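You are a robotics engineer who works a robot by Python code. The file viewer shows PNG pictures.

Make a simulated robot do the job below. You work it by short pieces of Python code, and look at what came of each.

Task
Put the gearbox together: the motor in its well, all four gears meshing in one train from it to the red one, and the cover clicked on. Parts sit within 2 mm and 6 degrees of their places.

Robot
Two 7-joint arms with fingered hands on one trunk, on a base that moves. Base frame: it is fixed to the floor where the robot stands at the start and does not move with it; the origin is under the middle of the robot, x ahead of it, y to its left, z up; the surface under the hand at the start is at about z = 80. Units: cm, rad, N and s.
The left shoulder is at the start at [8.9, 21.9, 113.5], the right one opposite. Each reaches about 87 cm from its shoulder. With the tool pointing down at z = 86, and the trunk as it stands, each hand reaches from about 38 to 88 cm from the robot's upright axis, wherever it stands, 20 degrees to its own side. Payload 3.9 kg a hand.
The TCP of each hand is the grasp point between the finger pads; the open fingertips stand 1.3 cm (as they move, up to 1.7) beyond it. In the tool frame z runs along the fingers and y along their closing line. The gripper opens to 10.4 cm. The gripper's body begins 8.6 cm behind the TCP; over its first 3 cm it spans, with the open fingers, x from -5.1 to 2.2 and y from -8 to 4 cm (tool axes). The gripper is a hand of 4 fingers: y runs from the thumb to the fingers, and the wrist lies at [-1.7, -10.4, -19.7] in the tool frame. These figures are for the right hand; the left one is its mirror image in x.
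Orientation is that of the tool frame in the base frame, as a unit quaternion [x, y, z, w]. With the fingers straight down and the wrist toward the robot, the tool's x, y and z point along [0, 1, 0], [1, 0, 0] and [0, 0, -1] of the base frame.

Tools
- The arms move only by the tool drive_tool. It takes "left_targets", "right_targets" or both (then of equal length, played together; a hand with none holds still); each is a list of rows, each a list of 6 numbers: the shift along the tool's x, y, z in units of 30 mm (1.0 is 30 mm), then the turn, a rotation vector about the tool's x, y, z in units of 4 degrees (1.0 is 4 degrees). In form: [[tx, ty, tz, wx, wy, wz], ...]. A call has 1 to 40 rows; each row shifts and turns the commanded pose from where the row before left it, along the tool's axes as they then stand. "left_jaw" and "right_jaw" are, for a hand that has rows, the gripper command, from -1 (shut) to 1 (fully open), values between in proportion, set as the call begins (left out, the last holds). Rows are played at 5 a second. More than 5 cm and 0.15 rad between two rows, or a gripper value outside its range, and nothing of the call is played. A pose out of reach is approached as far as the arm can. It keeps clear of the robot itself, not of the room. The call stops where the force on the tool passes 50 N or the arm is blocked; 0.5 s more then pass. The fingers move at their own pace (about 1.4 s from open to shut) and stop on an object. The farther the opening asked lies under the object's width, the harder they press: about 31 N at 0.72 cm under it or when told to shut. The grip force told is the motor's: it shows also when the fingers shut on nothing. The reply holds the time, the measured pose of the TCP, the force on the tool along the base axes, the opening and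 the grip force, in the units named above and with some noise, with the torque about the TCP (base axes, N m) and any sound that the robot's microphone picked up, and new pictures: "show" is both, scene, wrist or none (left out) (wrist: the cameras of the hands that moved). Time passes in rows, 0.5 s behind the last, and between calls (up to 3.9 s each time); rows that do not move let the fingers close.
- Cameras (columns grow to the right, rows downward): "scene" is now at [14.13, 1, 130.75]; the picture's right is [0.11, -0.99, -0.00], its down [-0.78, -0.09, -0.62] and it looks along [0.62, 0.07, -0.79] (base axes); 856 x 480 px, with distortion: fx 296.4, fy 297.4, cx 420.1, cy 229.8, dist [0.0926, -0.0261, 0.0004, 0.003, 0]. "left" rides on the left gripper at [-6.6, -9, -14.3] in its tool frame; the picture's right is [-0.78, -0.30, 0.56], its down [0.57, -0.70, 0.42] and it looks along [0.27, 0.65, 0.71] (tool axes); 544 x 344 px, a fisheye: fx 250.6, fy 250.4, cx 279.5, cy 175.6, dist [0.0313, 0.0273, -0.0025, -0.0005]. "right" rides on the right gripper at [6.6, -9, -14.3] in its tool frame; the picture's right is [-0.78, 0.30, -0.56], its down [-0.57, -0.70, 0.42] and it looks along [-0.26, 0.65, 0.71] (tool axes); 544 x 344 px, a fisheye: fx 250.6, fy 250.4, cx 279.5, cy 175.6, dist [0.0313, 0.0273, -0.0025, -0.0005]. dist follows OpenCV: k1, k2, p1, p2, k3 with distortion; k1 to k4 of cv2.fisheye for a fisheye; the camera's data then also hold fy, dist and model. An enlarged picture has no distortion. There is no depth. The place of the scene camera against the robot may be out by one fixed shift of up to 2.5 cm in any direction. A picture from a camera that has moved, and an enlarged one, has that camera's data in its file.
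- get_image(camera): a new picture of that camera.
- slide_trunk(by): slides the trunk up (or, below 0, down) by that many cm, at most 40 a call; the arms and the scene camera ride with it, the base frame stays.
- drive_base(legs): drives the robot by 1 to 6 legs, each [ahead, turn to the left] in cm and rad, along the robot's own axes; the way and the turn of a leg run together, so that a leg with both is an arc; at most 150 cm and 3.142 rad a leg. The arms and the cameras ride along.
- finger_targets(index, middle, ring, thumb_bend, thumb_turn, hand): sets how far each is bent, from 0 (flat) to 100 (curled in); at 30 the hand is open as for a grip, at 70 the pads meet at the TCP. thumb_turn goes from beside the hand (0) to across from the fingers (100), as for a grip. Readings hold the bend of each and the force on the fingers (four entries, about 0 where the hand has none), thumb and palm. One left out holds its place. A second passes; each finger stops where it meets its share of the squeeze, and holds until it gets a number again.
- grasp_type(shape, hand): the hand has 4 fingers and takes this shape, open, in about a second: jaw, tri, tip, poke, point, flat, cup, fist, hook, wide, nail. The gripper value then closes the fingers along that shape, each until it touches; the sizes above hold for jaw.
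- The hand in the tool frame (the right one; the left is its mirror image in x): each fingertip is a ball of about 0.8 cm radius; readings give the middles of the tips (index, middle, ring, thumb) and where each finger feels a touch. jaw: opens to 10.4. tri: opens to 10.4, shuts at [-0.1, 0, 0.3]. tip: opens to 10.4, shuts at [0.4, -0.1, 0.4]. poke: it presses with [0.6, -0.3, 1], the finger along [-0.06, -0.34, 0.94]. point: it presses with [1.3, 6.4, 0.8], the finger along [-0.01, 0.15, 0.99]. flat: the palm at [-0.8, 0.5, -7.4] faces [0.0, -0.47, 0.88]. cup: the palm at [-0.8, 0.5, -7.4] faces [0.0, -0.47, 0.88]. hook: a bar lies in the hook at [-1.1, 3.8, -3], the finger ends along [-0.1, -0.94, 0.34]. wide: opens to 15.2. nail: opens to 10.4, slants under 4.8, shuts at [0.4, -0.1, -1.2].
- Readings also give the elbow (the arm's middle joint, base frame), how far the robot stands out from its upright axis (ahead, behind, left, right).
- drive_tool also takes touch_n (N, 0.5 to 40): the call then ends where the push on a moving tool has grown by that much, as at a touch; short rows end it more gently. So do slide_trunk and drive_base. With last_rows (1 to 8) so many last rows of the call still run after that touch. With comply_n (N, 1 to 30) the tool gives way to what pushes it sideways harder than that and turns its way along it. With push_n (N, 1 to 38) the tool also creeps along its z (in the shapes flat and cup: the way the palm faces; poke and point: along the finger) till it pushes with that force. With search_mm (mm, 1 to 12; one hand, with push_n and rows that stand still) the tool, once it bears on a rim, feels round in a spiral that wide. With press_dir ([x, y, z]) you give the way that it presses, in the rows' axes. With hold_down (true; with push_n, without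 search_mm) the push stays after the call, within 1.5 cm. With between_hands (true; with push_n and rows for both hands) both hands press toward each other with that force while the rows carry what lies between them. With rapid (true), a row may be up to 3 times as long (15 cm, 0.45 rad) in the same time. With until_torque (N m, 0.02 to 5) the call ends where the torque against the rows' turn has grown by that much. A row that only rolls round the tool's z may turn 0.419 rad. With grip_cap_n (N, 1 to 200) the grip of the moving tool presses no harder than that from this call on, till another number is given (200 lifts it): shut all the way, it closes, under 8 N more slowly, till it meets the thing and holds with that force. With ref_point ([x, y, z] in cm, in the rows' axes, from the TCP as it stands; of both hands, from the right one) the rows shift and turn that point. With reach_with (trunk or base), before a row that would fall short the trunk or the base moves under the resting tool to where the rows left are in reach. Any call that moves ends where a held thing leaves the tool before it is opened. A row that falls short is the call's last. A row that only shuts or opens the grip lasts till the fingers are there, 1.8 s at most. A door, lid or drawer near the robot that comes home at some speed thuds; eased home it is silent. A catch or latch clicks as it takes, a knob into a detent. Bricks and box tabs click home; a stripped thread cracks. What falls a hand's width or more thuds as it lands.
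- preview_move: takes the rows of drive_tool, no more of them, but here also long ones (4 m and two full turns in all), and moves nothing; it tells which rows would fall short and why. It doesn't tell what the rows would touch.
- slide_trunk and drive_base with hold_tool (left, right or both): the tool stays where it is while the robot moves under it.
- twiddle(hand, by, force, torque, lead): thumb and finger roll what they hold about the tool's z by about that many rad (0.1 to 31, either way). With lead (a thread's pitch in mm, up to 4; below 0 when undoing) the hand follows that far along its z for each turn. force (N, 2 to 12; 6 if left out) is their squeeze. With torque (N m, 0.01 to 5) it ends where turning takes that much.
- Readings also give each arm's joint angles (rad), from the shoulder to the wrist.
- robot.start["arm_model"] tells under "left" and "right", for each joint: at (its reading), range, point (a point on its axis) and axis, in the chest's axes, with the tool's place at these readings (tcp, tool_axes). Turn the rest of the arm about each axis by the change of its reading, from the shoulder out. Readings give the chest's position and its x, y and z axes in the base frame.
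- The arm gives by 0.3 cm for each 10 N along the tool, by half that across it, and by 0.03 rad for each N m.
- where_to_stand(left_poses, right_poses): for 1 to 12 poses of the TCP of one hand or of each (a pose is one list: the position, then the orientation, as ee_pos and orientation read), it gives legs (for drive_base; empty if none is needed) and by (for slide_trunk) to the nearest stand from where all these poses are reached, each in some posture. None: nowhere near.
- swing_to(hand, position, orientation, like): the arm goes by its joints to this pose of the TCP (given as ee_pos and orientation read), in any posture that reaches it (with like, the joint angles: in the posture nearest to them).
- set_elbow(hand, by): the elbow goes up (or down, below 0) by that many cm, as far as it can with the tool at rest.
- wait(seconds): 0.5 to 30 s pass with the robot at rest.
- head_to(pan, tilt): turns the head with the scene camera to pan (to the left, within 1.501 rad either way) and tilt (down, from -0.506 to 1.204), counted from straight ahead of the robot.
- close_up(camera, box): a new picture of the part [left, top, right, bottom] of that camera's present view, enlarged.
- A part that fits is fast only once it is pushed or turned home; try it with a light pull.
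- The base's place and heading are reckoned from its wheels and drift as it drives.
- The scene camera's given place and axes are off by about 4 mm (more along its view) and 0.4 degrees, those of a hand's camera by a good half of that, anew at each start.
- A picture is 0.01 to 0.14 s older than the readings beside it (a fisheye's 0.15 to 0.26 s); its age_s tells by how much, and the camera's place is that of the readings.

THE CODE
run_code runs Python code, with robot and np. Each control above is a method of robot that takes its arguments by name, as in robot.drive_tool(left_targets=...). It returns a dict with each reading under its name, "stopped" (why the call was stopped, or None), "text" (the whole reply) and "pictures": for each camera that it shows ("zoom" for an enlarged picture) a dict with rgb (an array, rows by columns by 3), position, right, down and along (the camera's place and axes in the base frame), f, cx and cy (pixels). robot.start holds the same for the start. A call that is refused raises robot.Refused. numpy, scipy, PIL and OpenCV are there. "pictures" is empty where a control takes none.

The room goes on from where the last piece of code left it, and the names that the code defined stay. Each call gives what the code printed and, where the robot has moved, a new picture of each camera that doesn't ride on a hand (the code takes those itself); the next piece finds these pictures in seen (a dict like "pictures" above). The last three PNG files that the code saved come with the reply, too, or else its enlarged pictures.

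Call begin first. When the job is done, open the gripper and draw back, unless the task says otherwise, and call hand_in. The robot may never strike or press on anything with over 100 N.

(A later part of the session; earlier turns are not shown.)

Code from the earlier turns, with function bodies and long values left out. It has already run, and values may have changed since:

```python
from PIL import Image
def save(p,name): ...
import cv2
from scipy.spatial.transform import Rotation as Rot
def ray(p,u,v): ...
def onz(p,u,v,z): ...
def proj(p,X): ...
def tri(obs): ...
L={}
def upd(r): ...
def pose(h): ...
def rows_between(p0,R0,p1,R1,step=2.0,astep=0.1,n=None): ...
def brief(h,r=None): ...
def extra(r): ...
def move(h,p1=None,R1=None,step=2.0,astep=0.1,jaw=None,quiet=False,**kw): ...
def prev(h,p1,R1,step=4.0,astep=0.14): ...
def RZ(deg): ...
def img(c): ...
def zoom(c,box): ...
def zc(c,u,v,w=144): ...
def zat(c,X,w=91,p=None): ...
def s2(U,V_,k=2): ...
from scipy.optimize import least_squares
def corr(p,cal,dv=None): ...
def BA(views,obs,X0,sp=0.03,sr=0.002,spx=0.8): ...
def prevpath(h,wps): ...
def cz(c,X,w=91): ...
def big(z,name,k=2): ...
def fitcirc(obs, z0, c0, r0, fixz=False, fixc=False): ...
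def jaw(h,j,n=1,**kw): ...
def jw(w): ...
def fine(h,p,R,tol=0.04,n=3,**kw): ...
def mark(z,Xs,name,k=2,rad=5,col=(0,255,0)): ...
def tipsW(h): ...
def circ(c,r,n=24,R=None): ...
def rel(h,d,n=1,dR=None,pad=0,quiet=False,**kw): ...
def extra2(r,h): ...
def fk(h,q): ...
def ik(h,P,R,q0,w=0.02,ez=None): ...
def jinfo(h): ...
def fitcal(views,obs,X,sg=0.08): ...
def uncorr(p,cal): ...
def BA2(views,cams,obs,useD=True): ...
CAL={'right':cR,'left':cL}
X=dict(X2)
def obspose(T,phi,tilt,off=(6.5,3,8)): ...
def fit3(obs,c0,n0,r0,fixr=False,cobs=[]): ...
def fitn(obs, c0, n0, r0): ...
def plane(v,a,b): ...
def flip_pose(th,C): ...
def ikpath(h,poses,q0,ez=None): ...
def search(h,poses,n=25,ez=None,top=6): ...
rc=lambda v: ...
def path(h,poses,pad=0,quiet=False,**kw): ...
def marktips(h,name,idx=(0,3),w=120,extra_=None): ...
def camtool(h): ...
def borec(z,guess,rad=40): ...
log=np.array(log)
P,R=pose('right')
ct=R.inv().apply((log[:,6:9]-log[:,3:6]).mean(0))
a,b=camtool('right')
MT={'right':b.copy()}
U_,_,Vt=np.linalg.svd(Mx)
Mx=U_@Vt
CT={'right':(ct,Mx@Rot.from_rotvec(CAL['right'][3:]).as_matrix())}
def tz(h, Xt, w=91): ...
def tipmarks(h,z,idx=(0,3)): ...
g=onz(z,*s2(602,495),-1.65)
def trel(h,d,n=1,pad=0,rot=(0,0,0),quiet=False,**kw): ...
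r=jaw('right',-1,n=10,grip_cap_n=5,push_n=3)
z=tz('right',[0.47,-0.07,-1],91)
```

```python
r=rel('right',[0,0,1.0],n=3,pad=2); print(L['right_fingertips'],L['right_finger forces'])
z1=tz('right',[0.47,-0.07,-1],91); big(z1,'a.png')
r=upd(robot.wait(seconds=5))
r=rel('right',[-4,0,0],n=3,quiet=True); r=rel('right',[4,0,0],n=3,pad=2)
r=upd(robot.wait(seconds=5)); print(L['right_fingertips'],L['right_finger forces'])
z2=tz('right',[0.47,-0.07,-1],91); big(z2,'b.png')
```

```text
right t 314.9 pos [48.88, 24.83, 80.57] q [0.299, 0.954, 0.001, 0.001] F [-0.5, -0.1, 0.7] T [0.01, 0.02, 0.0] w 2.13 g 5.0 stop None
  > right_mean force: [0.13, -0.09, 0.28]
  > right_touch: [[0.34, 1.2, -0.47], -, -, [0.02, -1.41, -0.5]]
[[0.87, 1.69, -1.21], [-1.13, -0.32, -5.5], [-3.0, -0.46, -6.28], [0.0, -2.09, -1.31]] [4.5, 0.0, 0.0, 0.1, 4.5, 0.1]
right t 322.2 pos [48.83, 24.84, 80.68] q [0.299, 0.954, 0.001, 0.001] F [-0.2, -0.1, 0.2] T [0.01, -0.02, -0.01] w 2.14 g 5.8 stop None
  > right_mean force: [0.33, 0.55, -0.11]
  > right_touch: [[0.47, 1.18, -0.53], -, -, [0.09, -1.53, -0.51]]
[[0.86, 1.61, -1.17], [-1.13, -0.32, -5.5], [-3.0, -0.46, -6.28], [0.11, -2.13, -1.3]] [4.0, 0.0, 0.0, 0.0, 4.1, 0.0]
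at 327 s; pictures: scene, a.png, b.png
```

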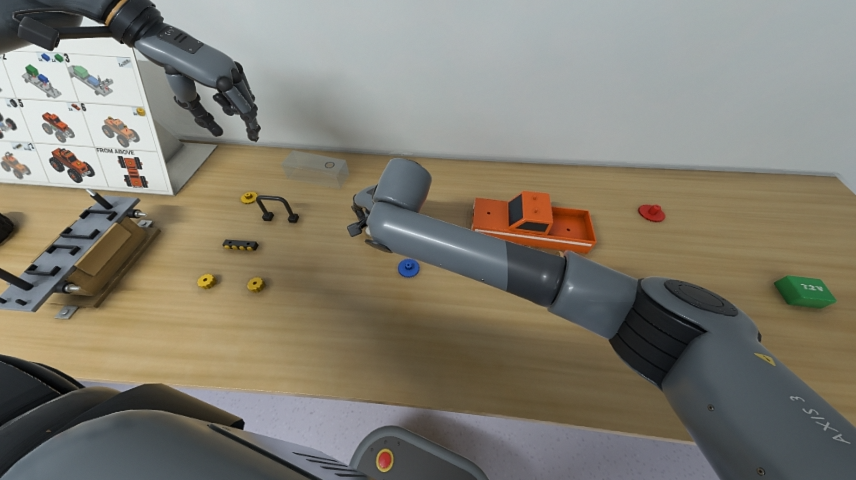

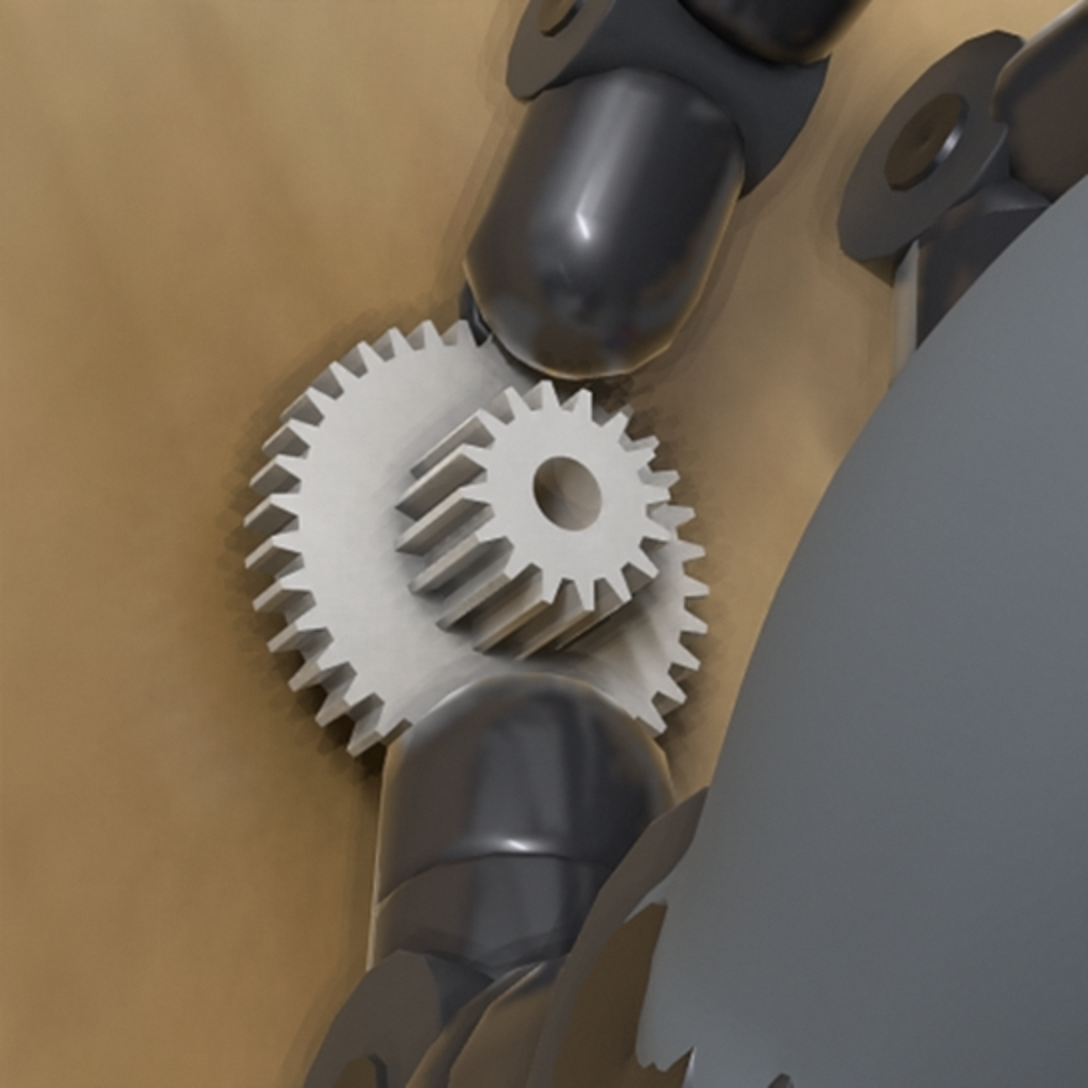

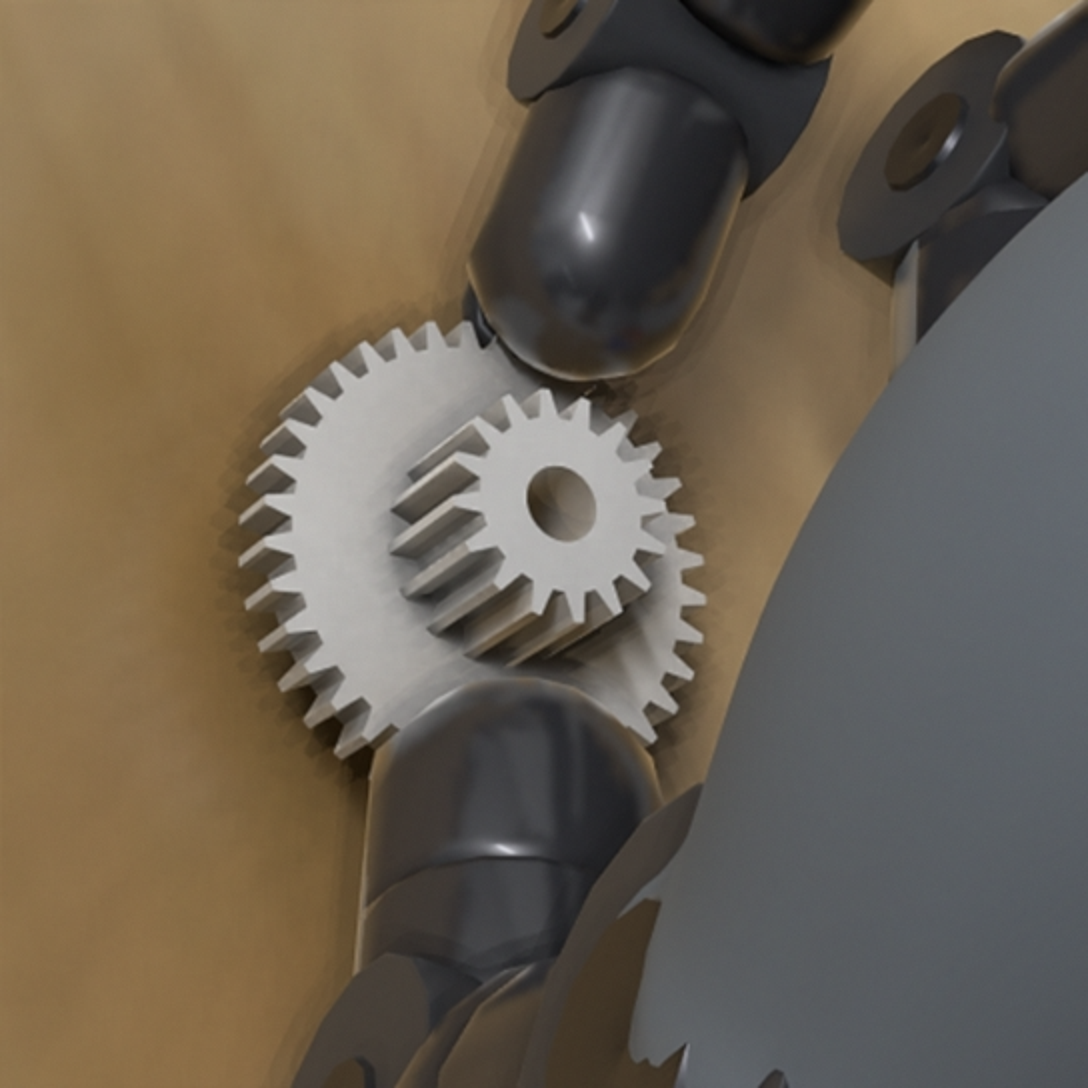

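```python
def fitgear(z,rings,cents,c0,k=2,show=None):
    # rings: [(radius,height,[(U,V)..])], cents: [(height,(U,V))]; returns bottom centre and up axis in z's frame
    up0=np.array([0,0,-1.]) if abs(z['position'][2])<40 else np.array([0,0,1.])
    def f(x):
        c=x[:3];n=up0+[x[3],x[4],0];n/=np.linalg.norm(n);res=[]
        for r_,h_,l in rings:
            cc=c+h_*n
            for uv in l:
                o,d=ray(z,*s2(*uv,k));res.append(np.linalg.norm(o+d*((cc-o)@n)/(d@n)-cc)-r_)
        for h_,uv in cents:
            o,d=ray(z,*s2(*uv,k));res+=list(2*np.cross(d,c+h_*n-o))
        res.append((x[2]-c0[2])*0.5)
        return np.array(res)
    s=least_squares(f,np.r_[c0,0,0]);x=s.x;n=up0+[x[3],x[4],0];n/=np.linalg.norm(n)
    print('bottom',x[:3],'axis',n,'tilt',np.degrees(np.arccos(abs(n[2]))).round(1),'maxres',np.abs(s.fun).max().round(3))
    if show:
        Rn=Rot.align_vectors([n],[[0,0,1]])[0]
        mark(z,np.vstack([circ(x[:3]+h_*n,r_,48,Rn) for r_,h_,l in rings]+[[x[:3]]]+[[x[:3]+h_*n] for h_,_ in cents]),show,rad=2,col=(255,0,0))
    return x[:3],n
dt=[(266,537),(270,573),(284,612),(303,654),(330,692),(361,724),(271,461),(288,424),(309,390),(334,363),(363,341),(396,329),(432,322),(469,322),(658,446),(680,483),(694,520),(703,559),(705,600),(701,638),(692,676),(677,710),(655,739)]
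pt=[(455,497),(456,456),(476,418),(507,394),(545,389),(586,398),(664,509),(664,549),(649,587),(619,614),(579,623),(537,613),(499,586),(469,545)]
gb,gn=fitgear(z2,[(1.52,0.4,dt),(0.72,1.3,pt)],[(1.3,(561,503))],[0.45,-0.15,-0.35],show='a.png')
```

```text
bottom [ 0.53  -0.249 -0.316] axis [ 0.096 -0.031 -0.995] tilt 5.8 maxres 0.033
at 327 s; pictures: a.png
```

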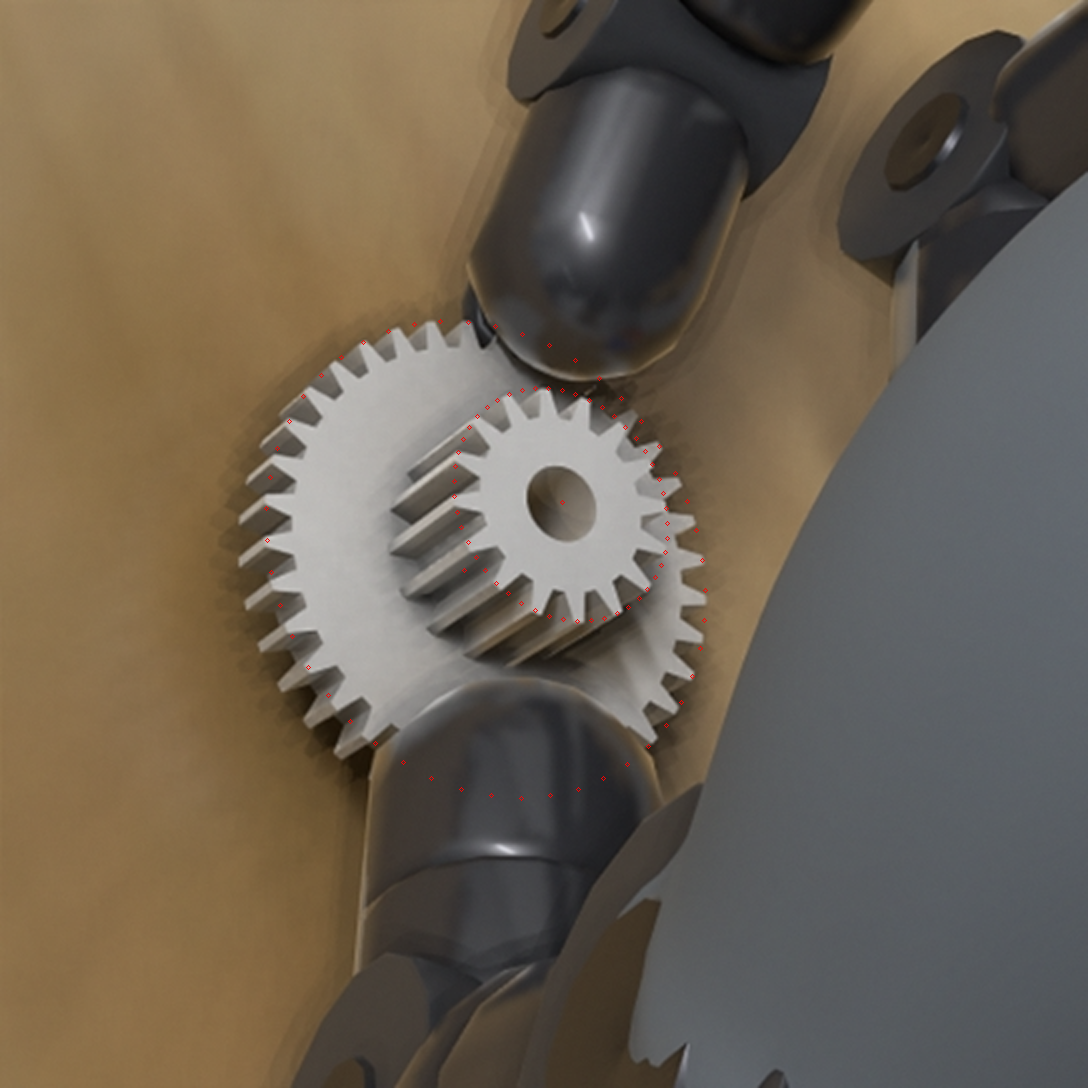

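```python
r=rel('right',[0,0,3.6],n=5,quiet=True)
r=move('right',[45.5,5,84.3],RZ(35),step=1.2,astep=0.05)
if not r['stopped']:
    r=move('right',[44,-13,82.5],RZ(12),step=1.2,astep=0.05); jinfo('right')
    r=upd(robot.head_to(pan=-0.5,tilt=0.9))
z2=tz('right',[0.47,-0.07,-1],91); big(z2,'a.png')
def obsposeL(T,phi,tilt,off=(-6.5,3,11)):
    R=RZ(phi)*Rot.from_euler('x',-tilt,degrees=True); return np.array(T)-R.apply(off),R
print(RZ(0).apply([0,0,1]),(RZ(0)*Rot.from_euler('x',-45,degrees=True)).apply([0,0,1]))
for phi in [-70,-85]:
    P,R=obsposeL([48.5,-28,85.5],phi,42)
    q,e,mg,el=ik('left',P,R,np.array([1.293,0.147,-1.18,1.651,0.661,-1.494,1.218]),ez=105);print(phi,P,'cam',P+R.apply([-6.6,-9,-14.3]),'wrist',P+R.apply([1.7,-10.4,-19.7]),q,round(e,2),round(mg,2),el)
```

```text
right t 332.4 pos [45.69, 4.89, 84.26] q [0.46, 0.888, -0.001, 0.002] F [0.7, -0.3, -0.1] T [-0.01, 0.04, 0.01] w 2.06 g 5.4 stop None
  > right_touch: [[0.41, 1.19, -0.49], -, -, [0.02, -1.56, -0.54]]
  > right joints allow a turn about the tool's z of: [1.745, -4.014]
right t 335.9 pos [43.79, -12.91, 82.54] q [0.63, 0.777, 0.002, -0.004] F [0.6, 0.4, 0.4] T [0.03, 0.0, 0.0] w 2.06 g 4.8 stop None
  > right_touch: [[0.32, 1.22, -0.51], -, -, [0.05, -1.51, -0.5]]
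  > right joints allow a turn about the tool's z of: [0.873, -4.363]
   q [0.469, 1.241, -1.009, 2.499, 0.372, -1.215, 1.243] elbow [17.73, -47.78, 103.54]
[ 0.  0. -1.] [ 0.707  0.    -0.707]
-70 [ 51.328 -16.765  91.667] cam [39.566 -3.746 96.272] wrist [45.774  3.466 99.348] [ 0.966  0.708 -1.305  1.738 -0.499 -0.004  1.627] 0.1 0.78 [ 31.917  34.973 101.308]
-85 [ 54.139 -17.88   91.667] cam [46.148 -2.26  96.272] wrist [54.011  3.099 99.348] [ 1.16   0.636 -1.446  1.493  0.035  0.374  1.188] 0.0 1.02 [ 34.972  31.642 105.004]
at 337 s; pictures: scene, a.png
```

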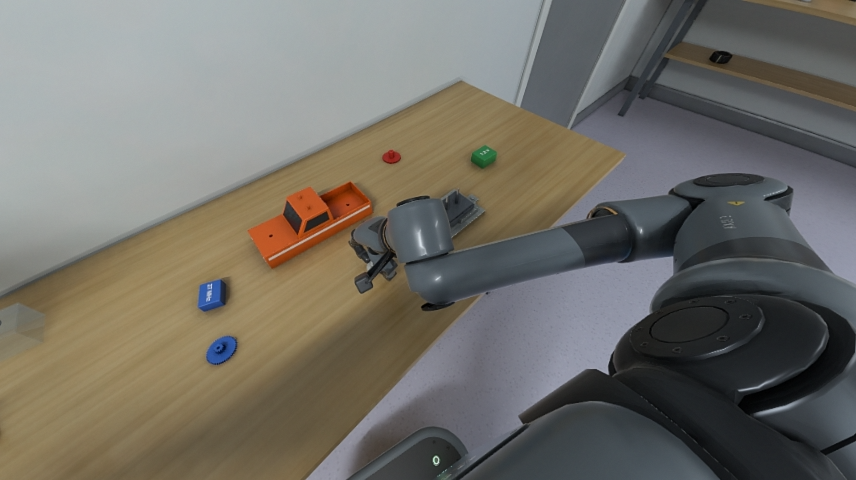

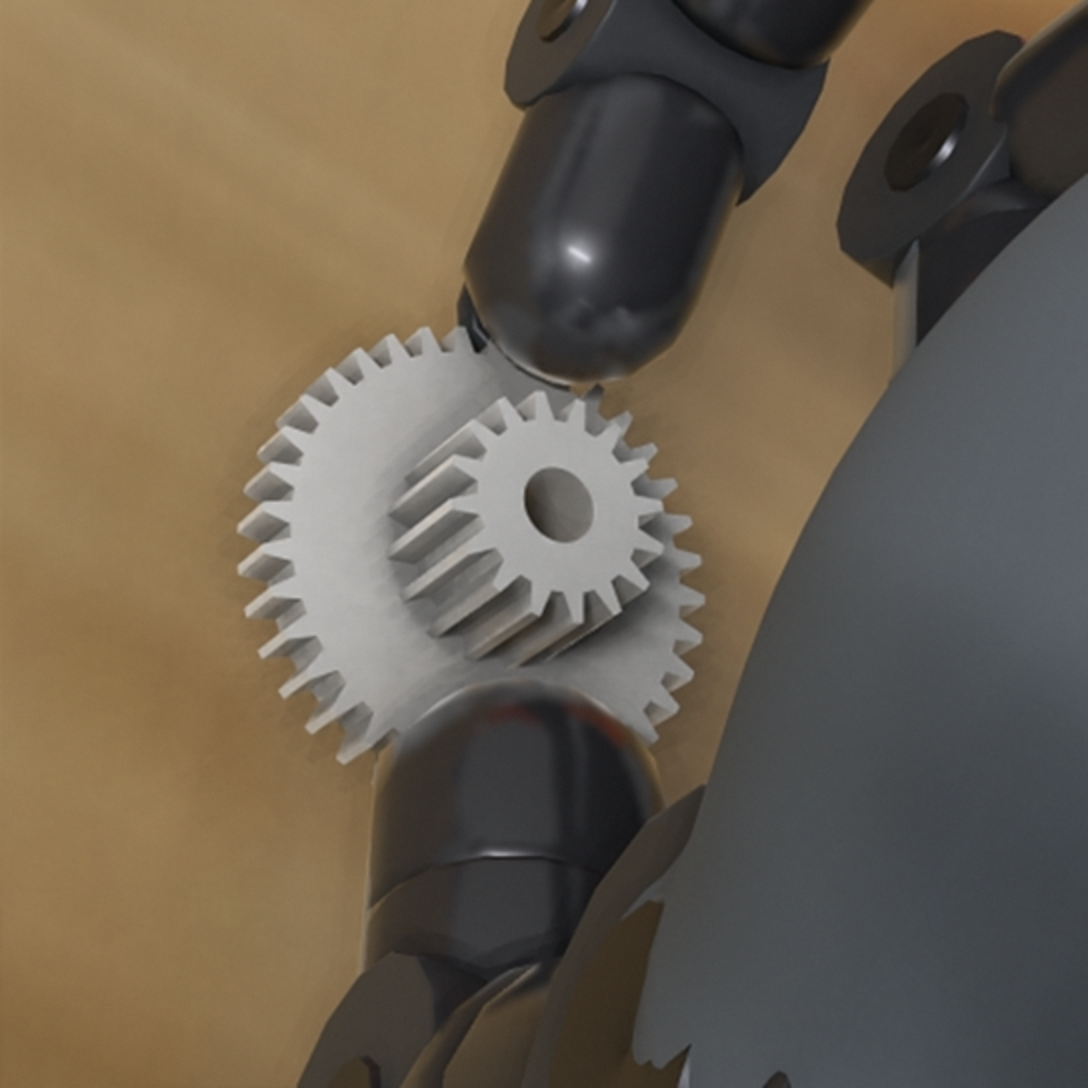

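```python
def level(yaw,n_tool):
    R=RZ(yaw); a=R.apply(n_tool); return Rot.align_vectors([[0,0,1]],[a])[0]*R
R1=level(10,gn); P1=np.array([X['p1'][0],X['p1'][1],87.6])-R1.apply(gb); print(P1)
r=rel('right',[0,0,6],n=6,quiet=True)
r=move('right',P1+[0,0,1.3],R1,step=1.2,astep=0.04); jinfo('right')
r=upd(robot.grasp_type(shape='fist',hand='left'))
Po,Ro=obsposeL([48.5,-28,85.8],-62,53,off=(-6.5,3,12))
q,e,mg,el=ik('left',Po+[-2,6,9],Ro,np.array([1.0,0.7,-1.3,1.7,0.0,0.3,1.2]),ez=106);print(Po,'cam',Po+Ro.apply([-6.6,-9,-14.3]),'wrist',Po+Ro.apply([1.7,-10.4,-19.7]),q,round(e,2),round(mg,2),el)
print(ik('left',Po,Ro,q))
```

```text
[ 48.791 -27.587  87.227]
right t 342.1 pos [48.61, -27.74, 88.58] q [0.644, 0.764, 0.016, -0.046] F [0.5, -0.2, 0.0] T [0.01, 0.02, -0.02] w 2.05 g 5.1 stop None
  > right_touch: [[0.39, 1.21, -0.45], -, -, [0.03, -1.56, -0.43]]
  > right joints allow a turn about the tool's z of: [0.873, -3.665]
   q [0.035, 0.625, 0.031, 2.33, 0.689, -1.602, 0.326] elbow [11.1, -39.34, 89.27]
[ 48.892 -14.892  90.626] cam [35.16  -3.125 92.044] wrist [40.069  5.323 94.176] [ 0.892  1.081 -1.161  2.074 -1.397 -0.165  2.636] 0.0 0.37 [ 26.914  43.548 105.997]
(array([ 0.914,  0.792, -1.317,  1.778, -1.622, -0.269,  2.741]), np.float64(4.094664851181413e-05), np.float64(0.2607248912988873), array([ 30.43 ,  37.343, 101.363]))
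at 344 s; pictures: scene
```

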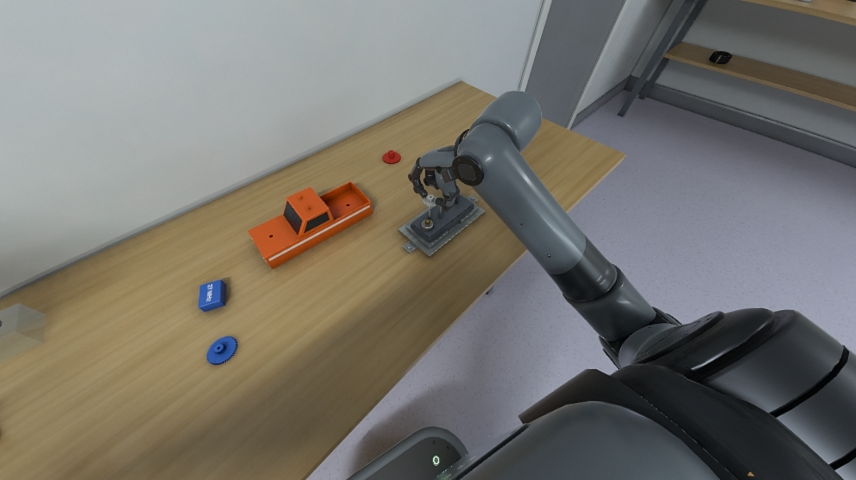

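```python
Pa=Po+[-3,12,11]
q,e,mg,el=ik('left',Pa,Ro,np.array([0.9,1.08,-1.16,2.07,1.7,0.2,-0.5]),ez=108);print(q,e,mg,el)
r=upd(robot.swing_to(hand='left',position=[float(x) for x in Pa],orientation=[float(x) for x in Ro.as_quat()],like=[float(x) for x in q])); brief('left');jinfo('left')
r=move('left',Po,Ro,step=1.5,touch_n=4); jinfo('left')
r=upd(robot.wait(seconds=0.5)); brief('right')
zl=cz('left',[48.5,-27.2,86.2],80); big(zl,'a.png')
```

```text
[ 0.454  1.121 -0.816  2.26  -0.563 -0.005  1.626] 0.2000237036023024 0.2533960715095205 [ 19.176  46.415 101.009]
left t 346.3 pos [45.86, -2.77, 101.54] q [0.87, 0.218, 0.108, 0.429] F [-0.5, 0.2, -0.4] T [0.01, -0.01, 0.02] w 0.0 g 0.1 stop None
   q [0.449, 1.112, -0.796, 2.238, -0.675, 0.021, 1.742] elbow [19.03, 46.13, 101.12]
left t 353.4 pos [48.95, -15.04, 90.78] q [0.867, 0.215, 0.11, 0.436] F [0.3, 0.0, -0.7] T [-0.01, 0.0, -0.01] w 0.0 g 0.0 stop None
  > right_touch: [[0.49, 1.17, -0.58], -, -, [0.1, -1.48, -0.53]]
  > left joints allow a turn about the tool's z of: [5.061, -1.571]
   q [0.452, 0.546, -0.976, 1.81, -0.822, 0.007, 1.492] elbow [22.11, 34.01, 89.99]
right t 353.9 pos [48.62, -27.7, 88.58] q [0.644, 0.763, 0.02, -0.046] F [-0.2, 0.6, 0.3] T [0.01, 0.01, -0.01] w 2.02 g 4.9 stop None
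at 354 s; pictures: scene, a.png
```

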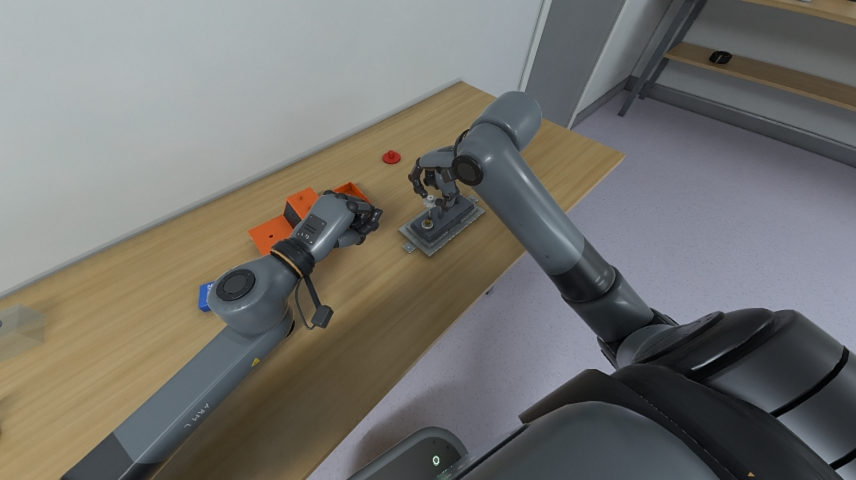

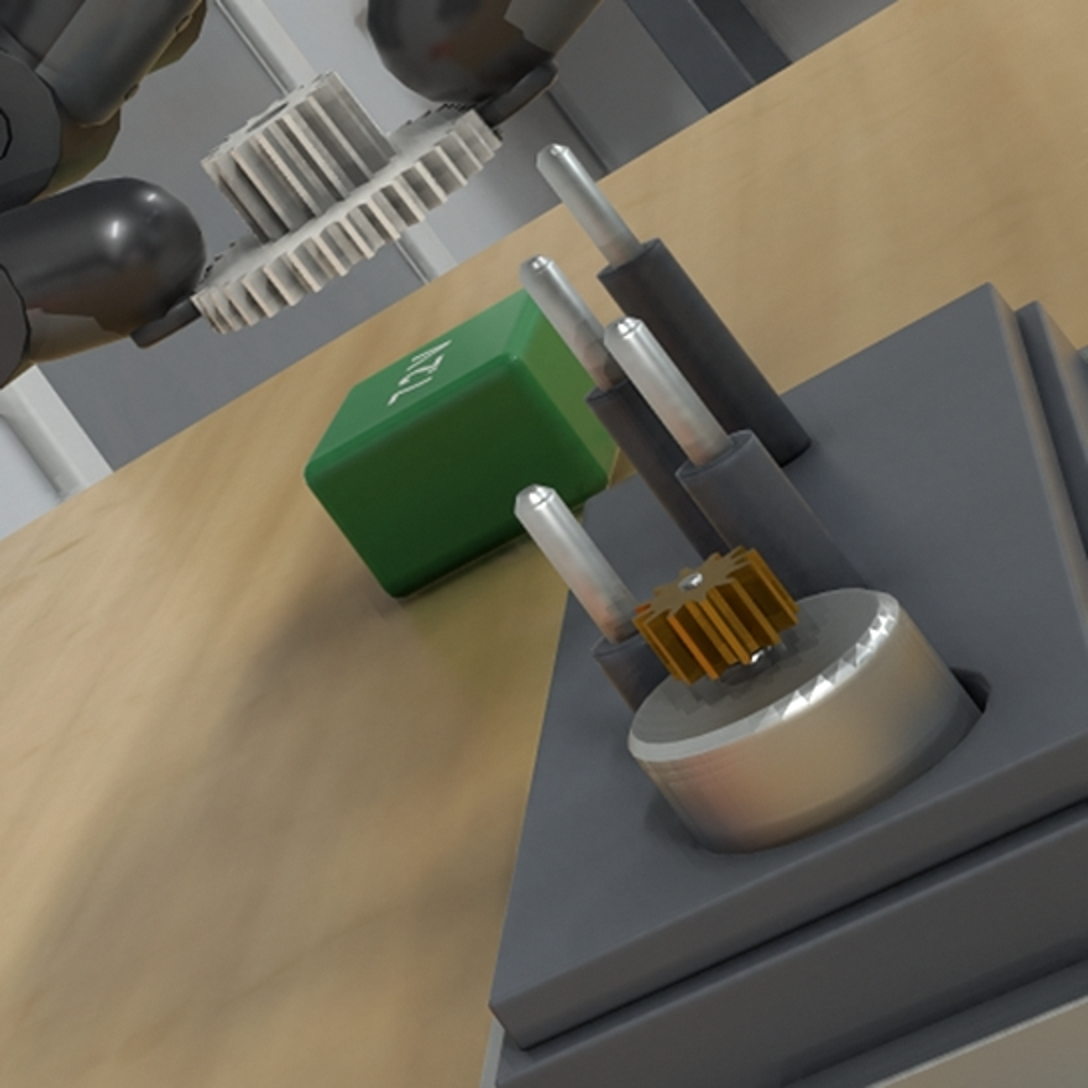

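```python
def upright(z,T,ppc=130,size=(900,800)):
    # the same picture, redrawn as an upright camera aimed at T, ppc pixels per cm at T
    T=np.array(T,float);o=np.array(z['position'],float);d=T-o;D=np.linalg.norm(d);d/=D
    rt=np.cross(d,[0,0,1.]);rt/=np.linalg.norm(rt);dn=np.cross(d,rt);f=ppc*D
    K1=np.array([[z['f'],0,z['cx']],[0,z['f'],z['cy']],[0,0,1.]]);M1=np.array([z['right'],z['down'],z['along']],float)
    K2=np.array([[f,0,size[0]/2],[0,f,size[1]/2],[0,0,1.]]);M2=np.array([rt,dn,d])
    H=K1@M1@M2.T@np.linalg.inv(K2)
    im=cv2.warpPerspective(z['rgb'],H,size,flags=cv2.INTER_CUBIC|cv2.WARP_INVERSE_MAP)
    return dict(rgb=im,position=o,right=rt,down=dn,along=d,f=f,cx=size[0]/2,cy=size[1]/2)
def side(c,T,name,w=None,ppc=130,line=None,size=(900,800)):
    z=cz(c,T,w or (85 if c!='scene' else 80)); u=upright(z,T,ppc,size); im=u['rgb'].copy()
    if line is not None:
        for zz in np.arange(-3,3.01,0.25):
            a=proj(u,[np.array(line)+[0,0,zz]])[0]; cv2.circle(im,(int(round(a[0])),int(round(a[1]))),1,(255,0,0),-1)
    Image.fromarray(im).save(name); return u
r=rel('right',[0,0,-2.3],n=8,pad=2,touch_n=2)
T1=X['p1'].copy()
ul=side('left',T1,'a.png',line=T1); us=side('scene',T1,'b.png',ppc=100)
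zr=cz('right',T1+[-0.5,0.3,0],110); P,R=pose('right')
mark(zr,np.r_[[X['p1'],X['p2'],X['shaft'],P+R.apply(gb),P+R.apply(gb+1.3*gn)]],'c.png',col=(255,0,0))
print(ul['right'],us['right'])
```

```text
right t 356.1 pos [48.78, -27.69, 86.17] q [0.644, 0.763, 0.02, -0.046] F [-0.7, -0.8, 0.4] T [-0.02, -0.01, -0.01] w 2.04 g 4.5 stop None
  > right_mean force: [0.46, -0.02, -0.14]
  > right_touch: [[0.54, 1.22, -0.45], -, -, [0.15, -1.51, -0.59]]
[-0.874 -0.486  0.   ] [-0.54  -0.841  0.   ]
at 356 s; pictures: scene, a.png, b.png, c.png
```

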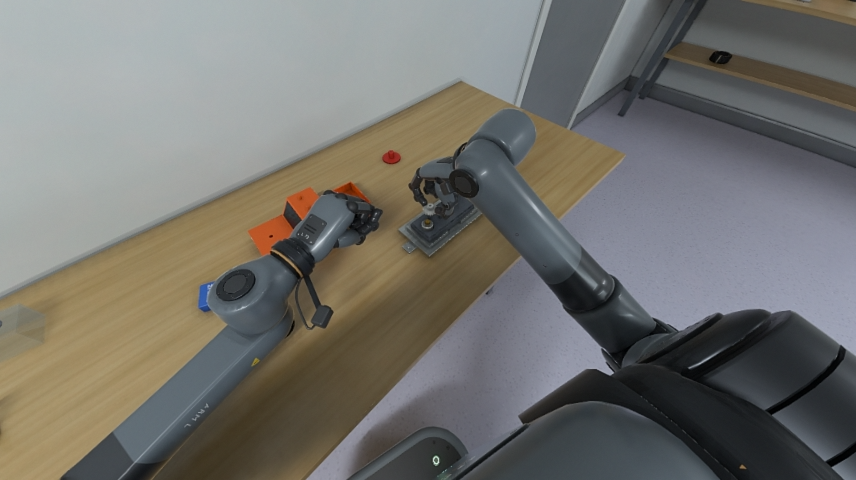

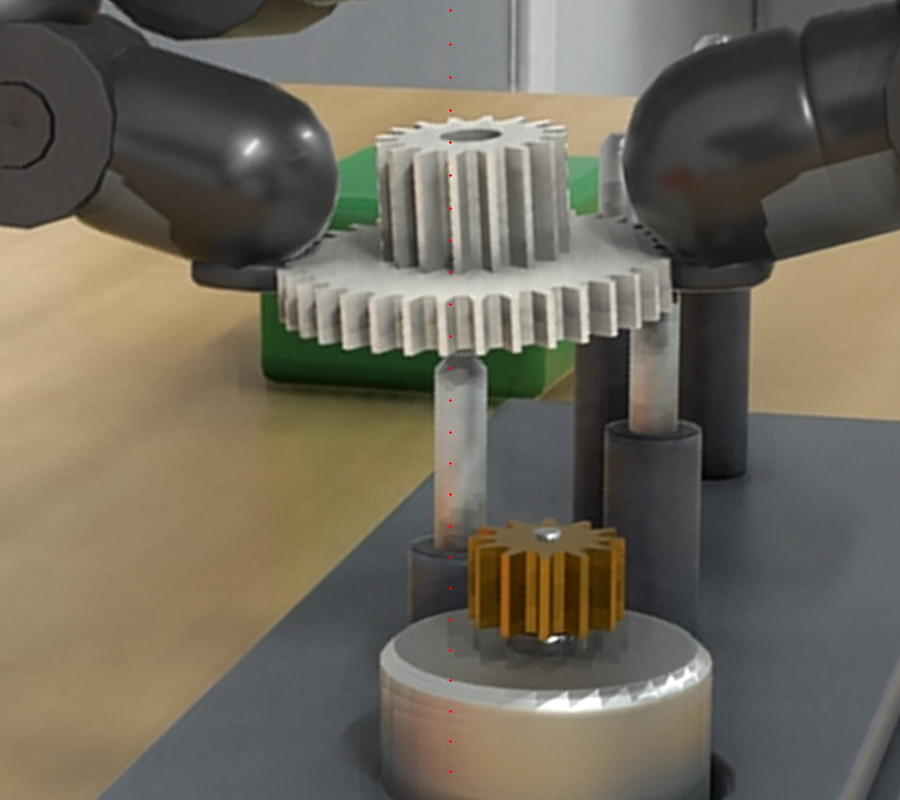

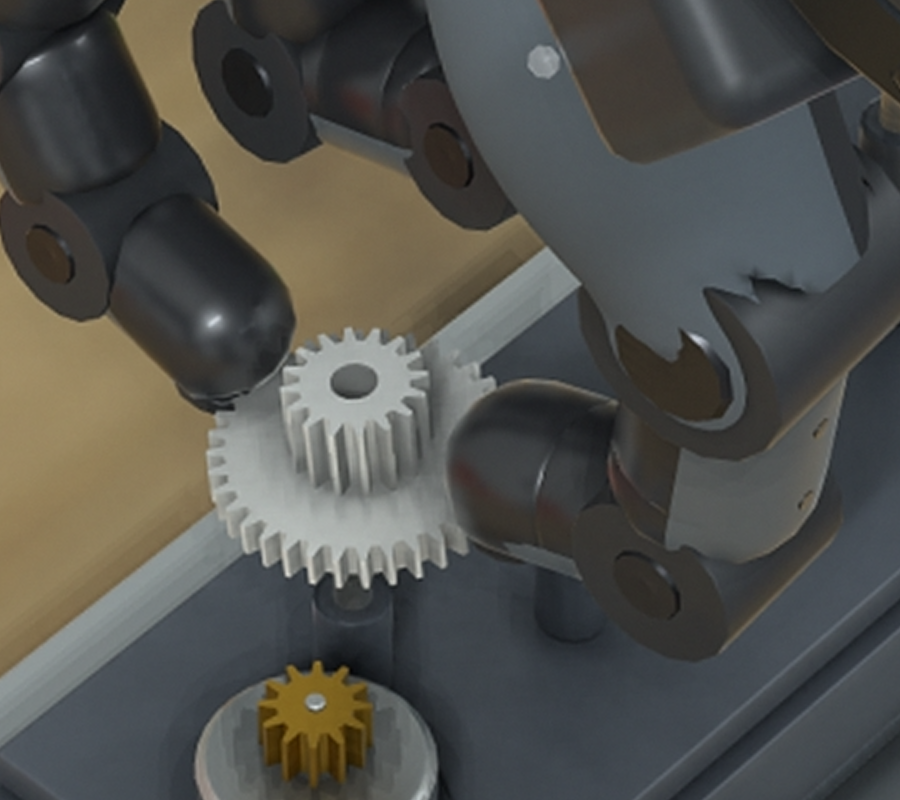

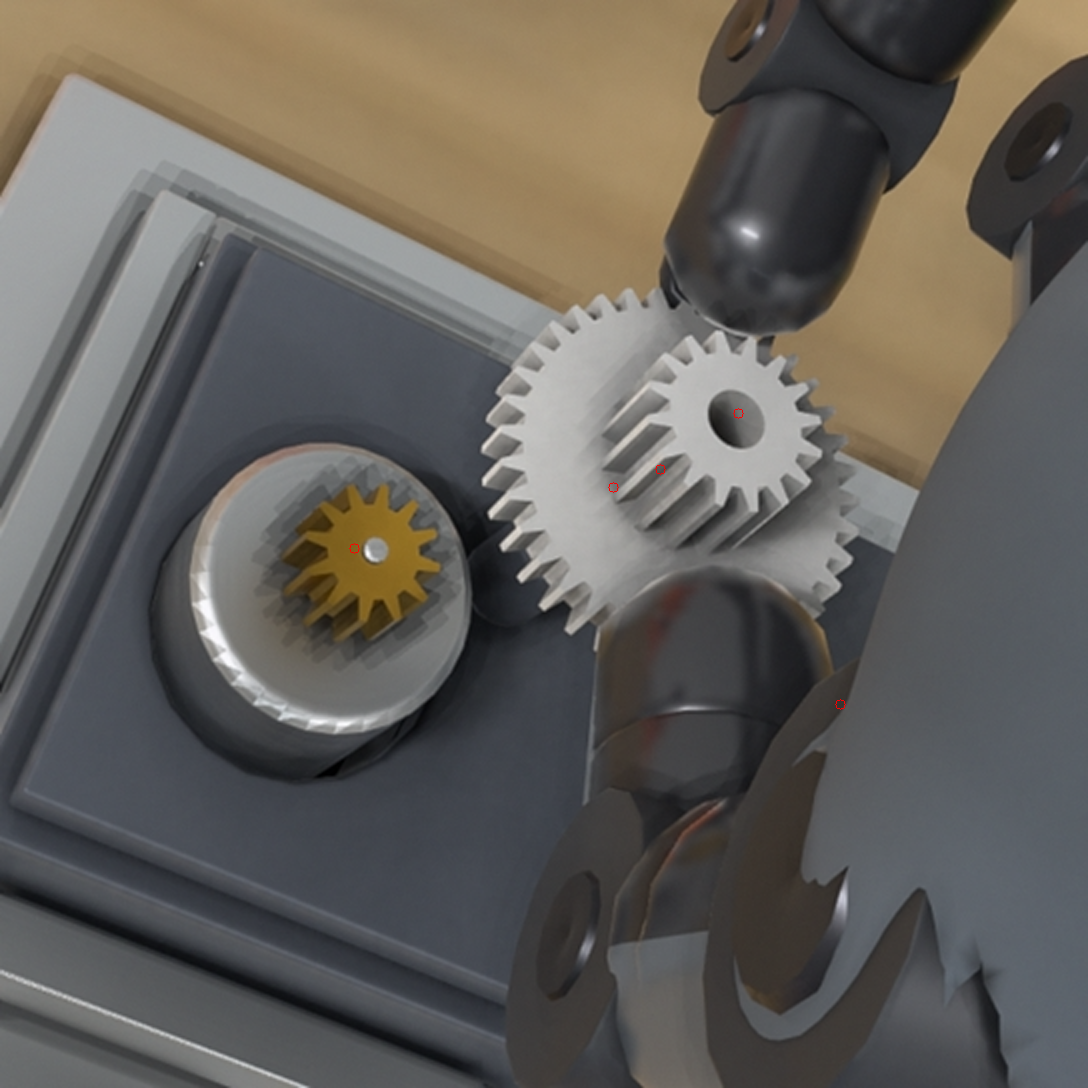

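```python
def anchor(v,refs):
    # shift the camera sideways so that the known points fall on their pixels
    s=np.zeros(3)
    for Xk,uv in refs:
        o,d=ray(v,*uv); e=np.array(Xk)-o; s+=(e-d*(e@d))/len(refs)
    q=dict(v);q['position']=np.array(v['position'])+s
    if len(refs)>1: print('  anchor res',[ (proj(q,[Xk])[0]-uv).round(1) for Xk,uv in refs])
    return q
al=anchor(ul,[(X['p1'],(461,376)),(X['shaft'],(547,535))])
as_=anchor(us,[(X['shaft'],(315,702)),(X['p1']-[0,0,1.42],(353,603))])
ar=anchor(zr,[(X['shaft'],s2(375,549)),(X['dNL'],s2(22,792)),(X['dFL'],s2(257,248))])
bt,res_=tri([(al,471,135),(as_,354,381),(ar,*s2(736,418))]);print(bt,res_,'offset',bt-X['p1'])
ar=anchor(zr,[(X['shaft'],s2(375,549))]);print(tri([(al,471,135),(ar,*s2(736,418))])[0]-X['p1'],tri([(al,471,135),(as_,354,381)])[0]-X['p1'])
```

```text
anchor res [array([ 0.6, -1.7]), array([-0.6,  1.8])]
  anchor res [array([0.6, 3. ]), array([-0.5, -2.9])]
  anchor res [array([0.3, 1.2]), array([-1.1,  0.4]), array([ 0.6, -1.3])]
[ 48.392 -27.134  87.73 ] [0.009407389499241189, 0.02747232435520183, 0.023512983854100455] offset [-0.079  0.005  1.873]
[-0.092  0.016  1.865] [-0.057 -0.031  1.86 ]
at 356 s; pictures: none, as the robot has not moved
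```

```python
def phase(v,uvs,c,N):
    a=np.array([np.arctan2(*(onz(v,*uv,c[2])-c)[[1,0]]) for uv in uvs]); m=np.exp(1j*N*a).mean()
    print('  phase',np.degrees(np.angle(m)/N).round(2),'coherence',abs(m).round(2)); return np.degrees(np.angle(m)/N)
def meshturn(cg,ph_g,Ng,cp,ph_p,Np):
    ln=np.degrees(np.arctan2(cp[1]-cg[1],cp[0]-cg[0]))
    fg=(ph_g-ln)/(360/Ng); fp=-(ph_p-ln-180)/(360/Np)
    e=((fp+0.5-fg)+0.5)%1-0.5
    print('  turn gear by',round(e*360/Ng,1),'deg of pitch',360/Ng); return e*360/Ng
ph_m=phase(ar,[s2(*a) for a in [(439,567),(437,535),(415,503),(385,485),(352,485),(427,597),(397,619),(364,619)]],X['shaft']-[0,0,0.12],12)
cdisc=bt-[0.03,0.02,0.9]
ph_w=phase(ar,[s2(*a) for a in [(504,397),(501,428),(502,459),(508,490),(521,521),(538,552),(560,581),(584,608),(513,369),(531,345),(553,323),(576,307),(602,295),(629,289)]],cdisc,36)
dth=meshturn(X['p1'],ph_w,36,X['shaft'],ph_m,12)
```

```text
phase -3.54 coherence 0.71
  phase 0.59 coherence 0.56
  turn gear by -1.3 deg of pitch 10.0
at 356 s; pictures: none, as the robot has not moved
```

```python
r=rel('right',[0.13,0.015,-0.15],n=2,dR=np.radians(2)*np.array([0.486,-0.874,0]),pad=2)
ul=side('left',T1,'a.png',line=T1+[-0.07,-0.04,0])
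r=rel('right',[0,0,-0.9],n=12,pad=2,touch_n=2)
ul=side('left',T1,'b.png',line=T1+[-0.07,-0.04,0])
```

```text
right t 356.9 pos [48.82, -27.76, 86.16] q [0.643, 0.764, 0.034, -0.041] F [-0.8, 0.1, 0.0] T [0.0, 0.0, 0.03] w 2.04 g 4.9 stop None
  > right_mean force: [-0.16, 0.07, -0.2]
  > right_touch: [[0.46, 1.24, -0.38], -, -, [0.12, -1.52, -0.44]]
right t 359.9 pos [48.88, -27.72, 85.26] q [0.643, 0.764, 0.033, -0.041] F [-0.4, 0.8, 0.2] T [-0.02, -0.02, -0.02] w 2.2 g 5.5 stop None
  > right_mean force: [0.02, 0.42, -0.19]
  > right_touch: [[0.38, 1.15, -0.48], -, -, [0.14, -1.49, -0.51]]
at 360 s; pictures: scene, a.png, b.png
```

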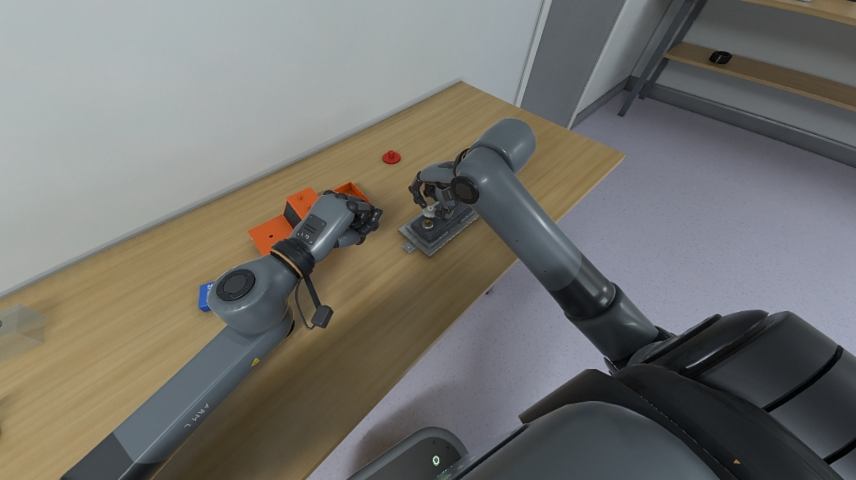

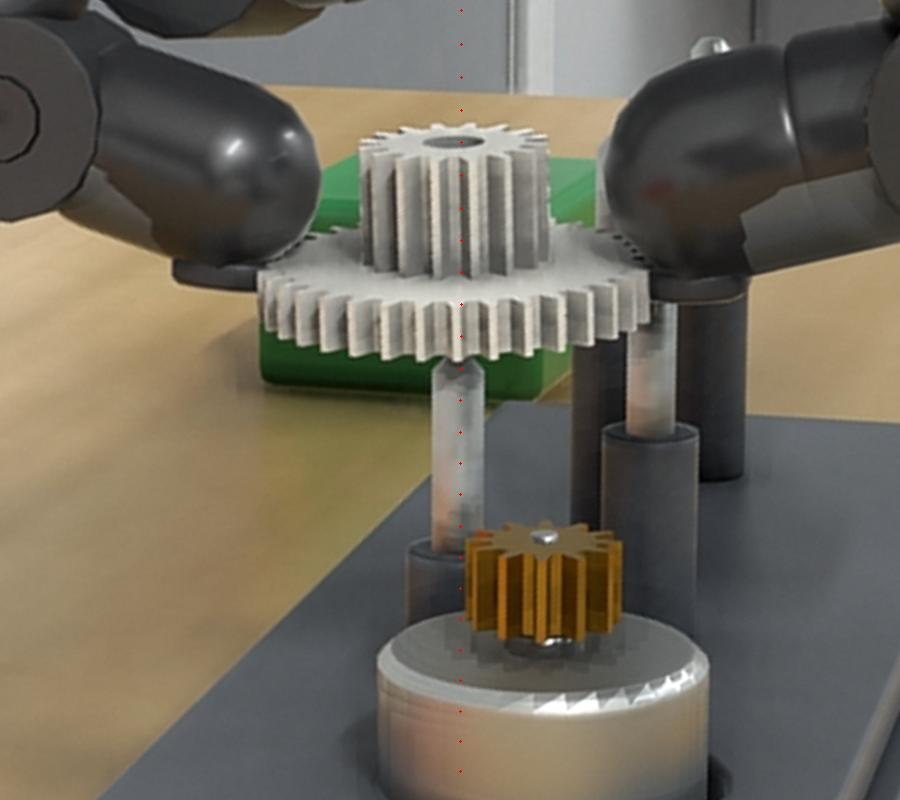

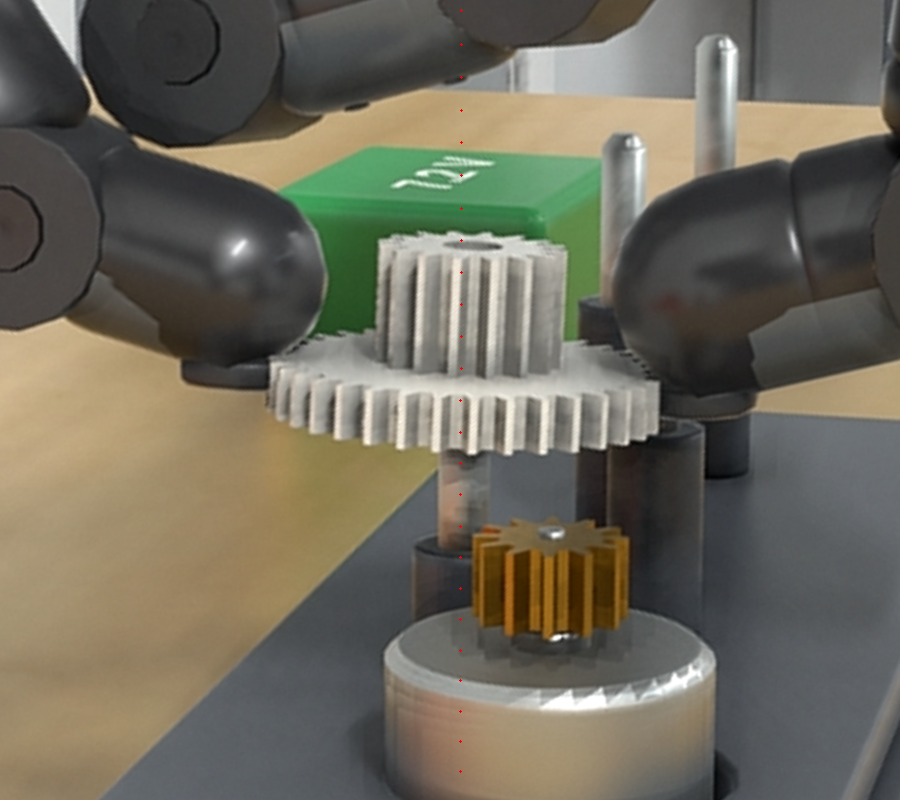

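```python
r=rel('right',[0,0,-0.35],n=5,dR=np.radians(-1.2)*np.array([0.486,-0.874,0]),touch_n=2.5)
if not r['stopped']: r=rel('right',[0,0,-0.7],n=10,pad=2,touch_n=2.5)
ul=side('left',T1-[0,0,0.6],'a.png')
zr=cz('right',T1+[-0.5,0.3,-0.7],91); big(zr,'b.png')
```

```text
right t 361.2 pos [48.9, -27.75, 84.87] q [0.644, 0.764, 0.024, -0.043] F [0.4, 0.8, -0.7] T [-0.02, -0.01, -0.01] w 2.14 g 4.4 stop None
  > right_touch: [[0.31, 1.19, -0.49], -, -, [-0.01, -1.44, -0.49]]
right t 363.8 pos [48.84, -27.89, 84.36] q [0.644, 0.763, 0.024, -0.042] F [0.0, -0.7, 2.3] T [-0.01, 0.03, 0.03] w 2.15 g 5.4 stop None
  > right_mean force: [0.0, 0.06, 1.64]
  > right_touch: [[0.49, 1.27, -0.44], -, -, [0.13, -1.55, -0.52]]
at 364 s; pictures: scene, a.png, b.png
```

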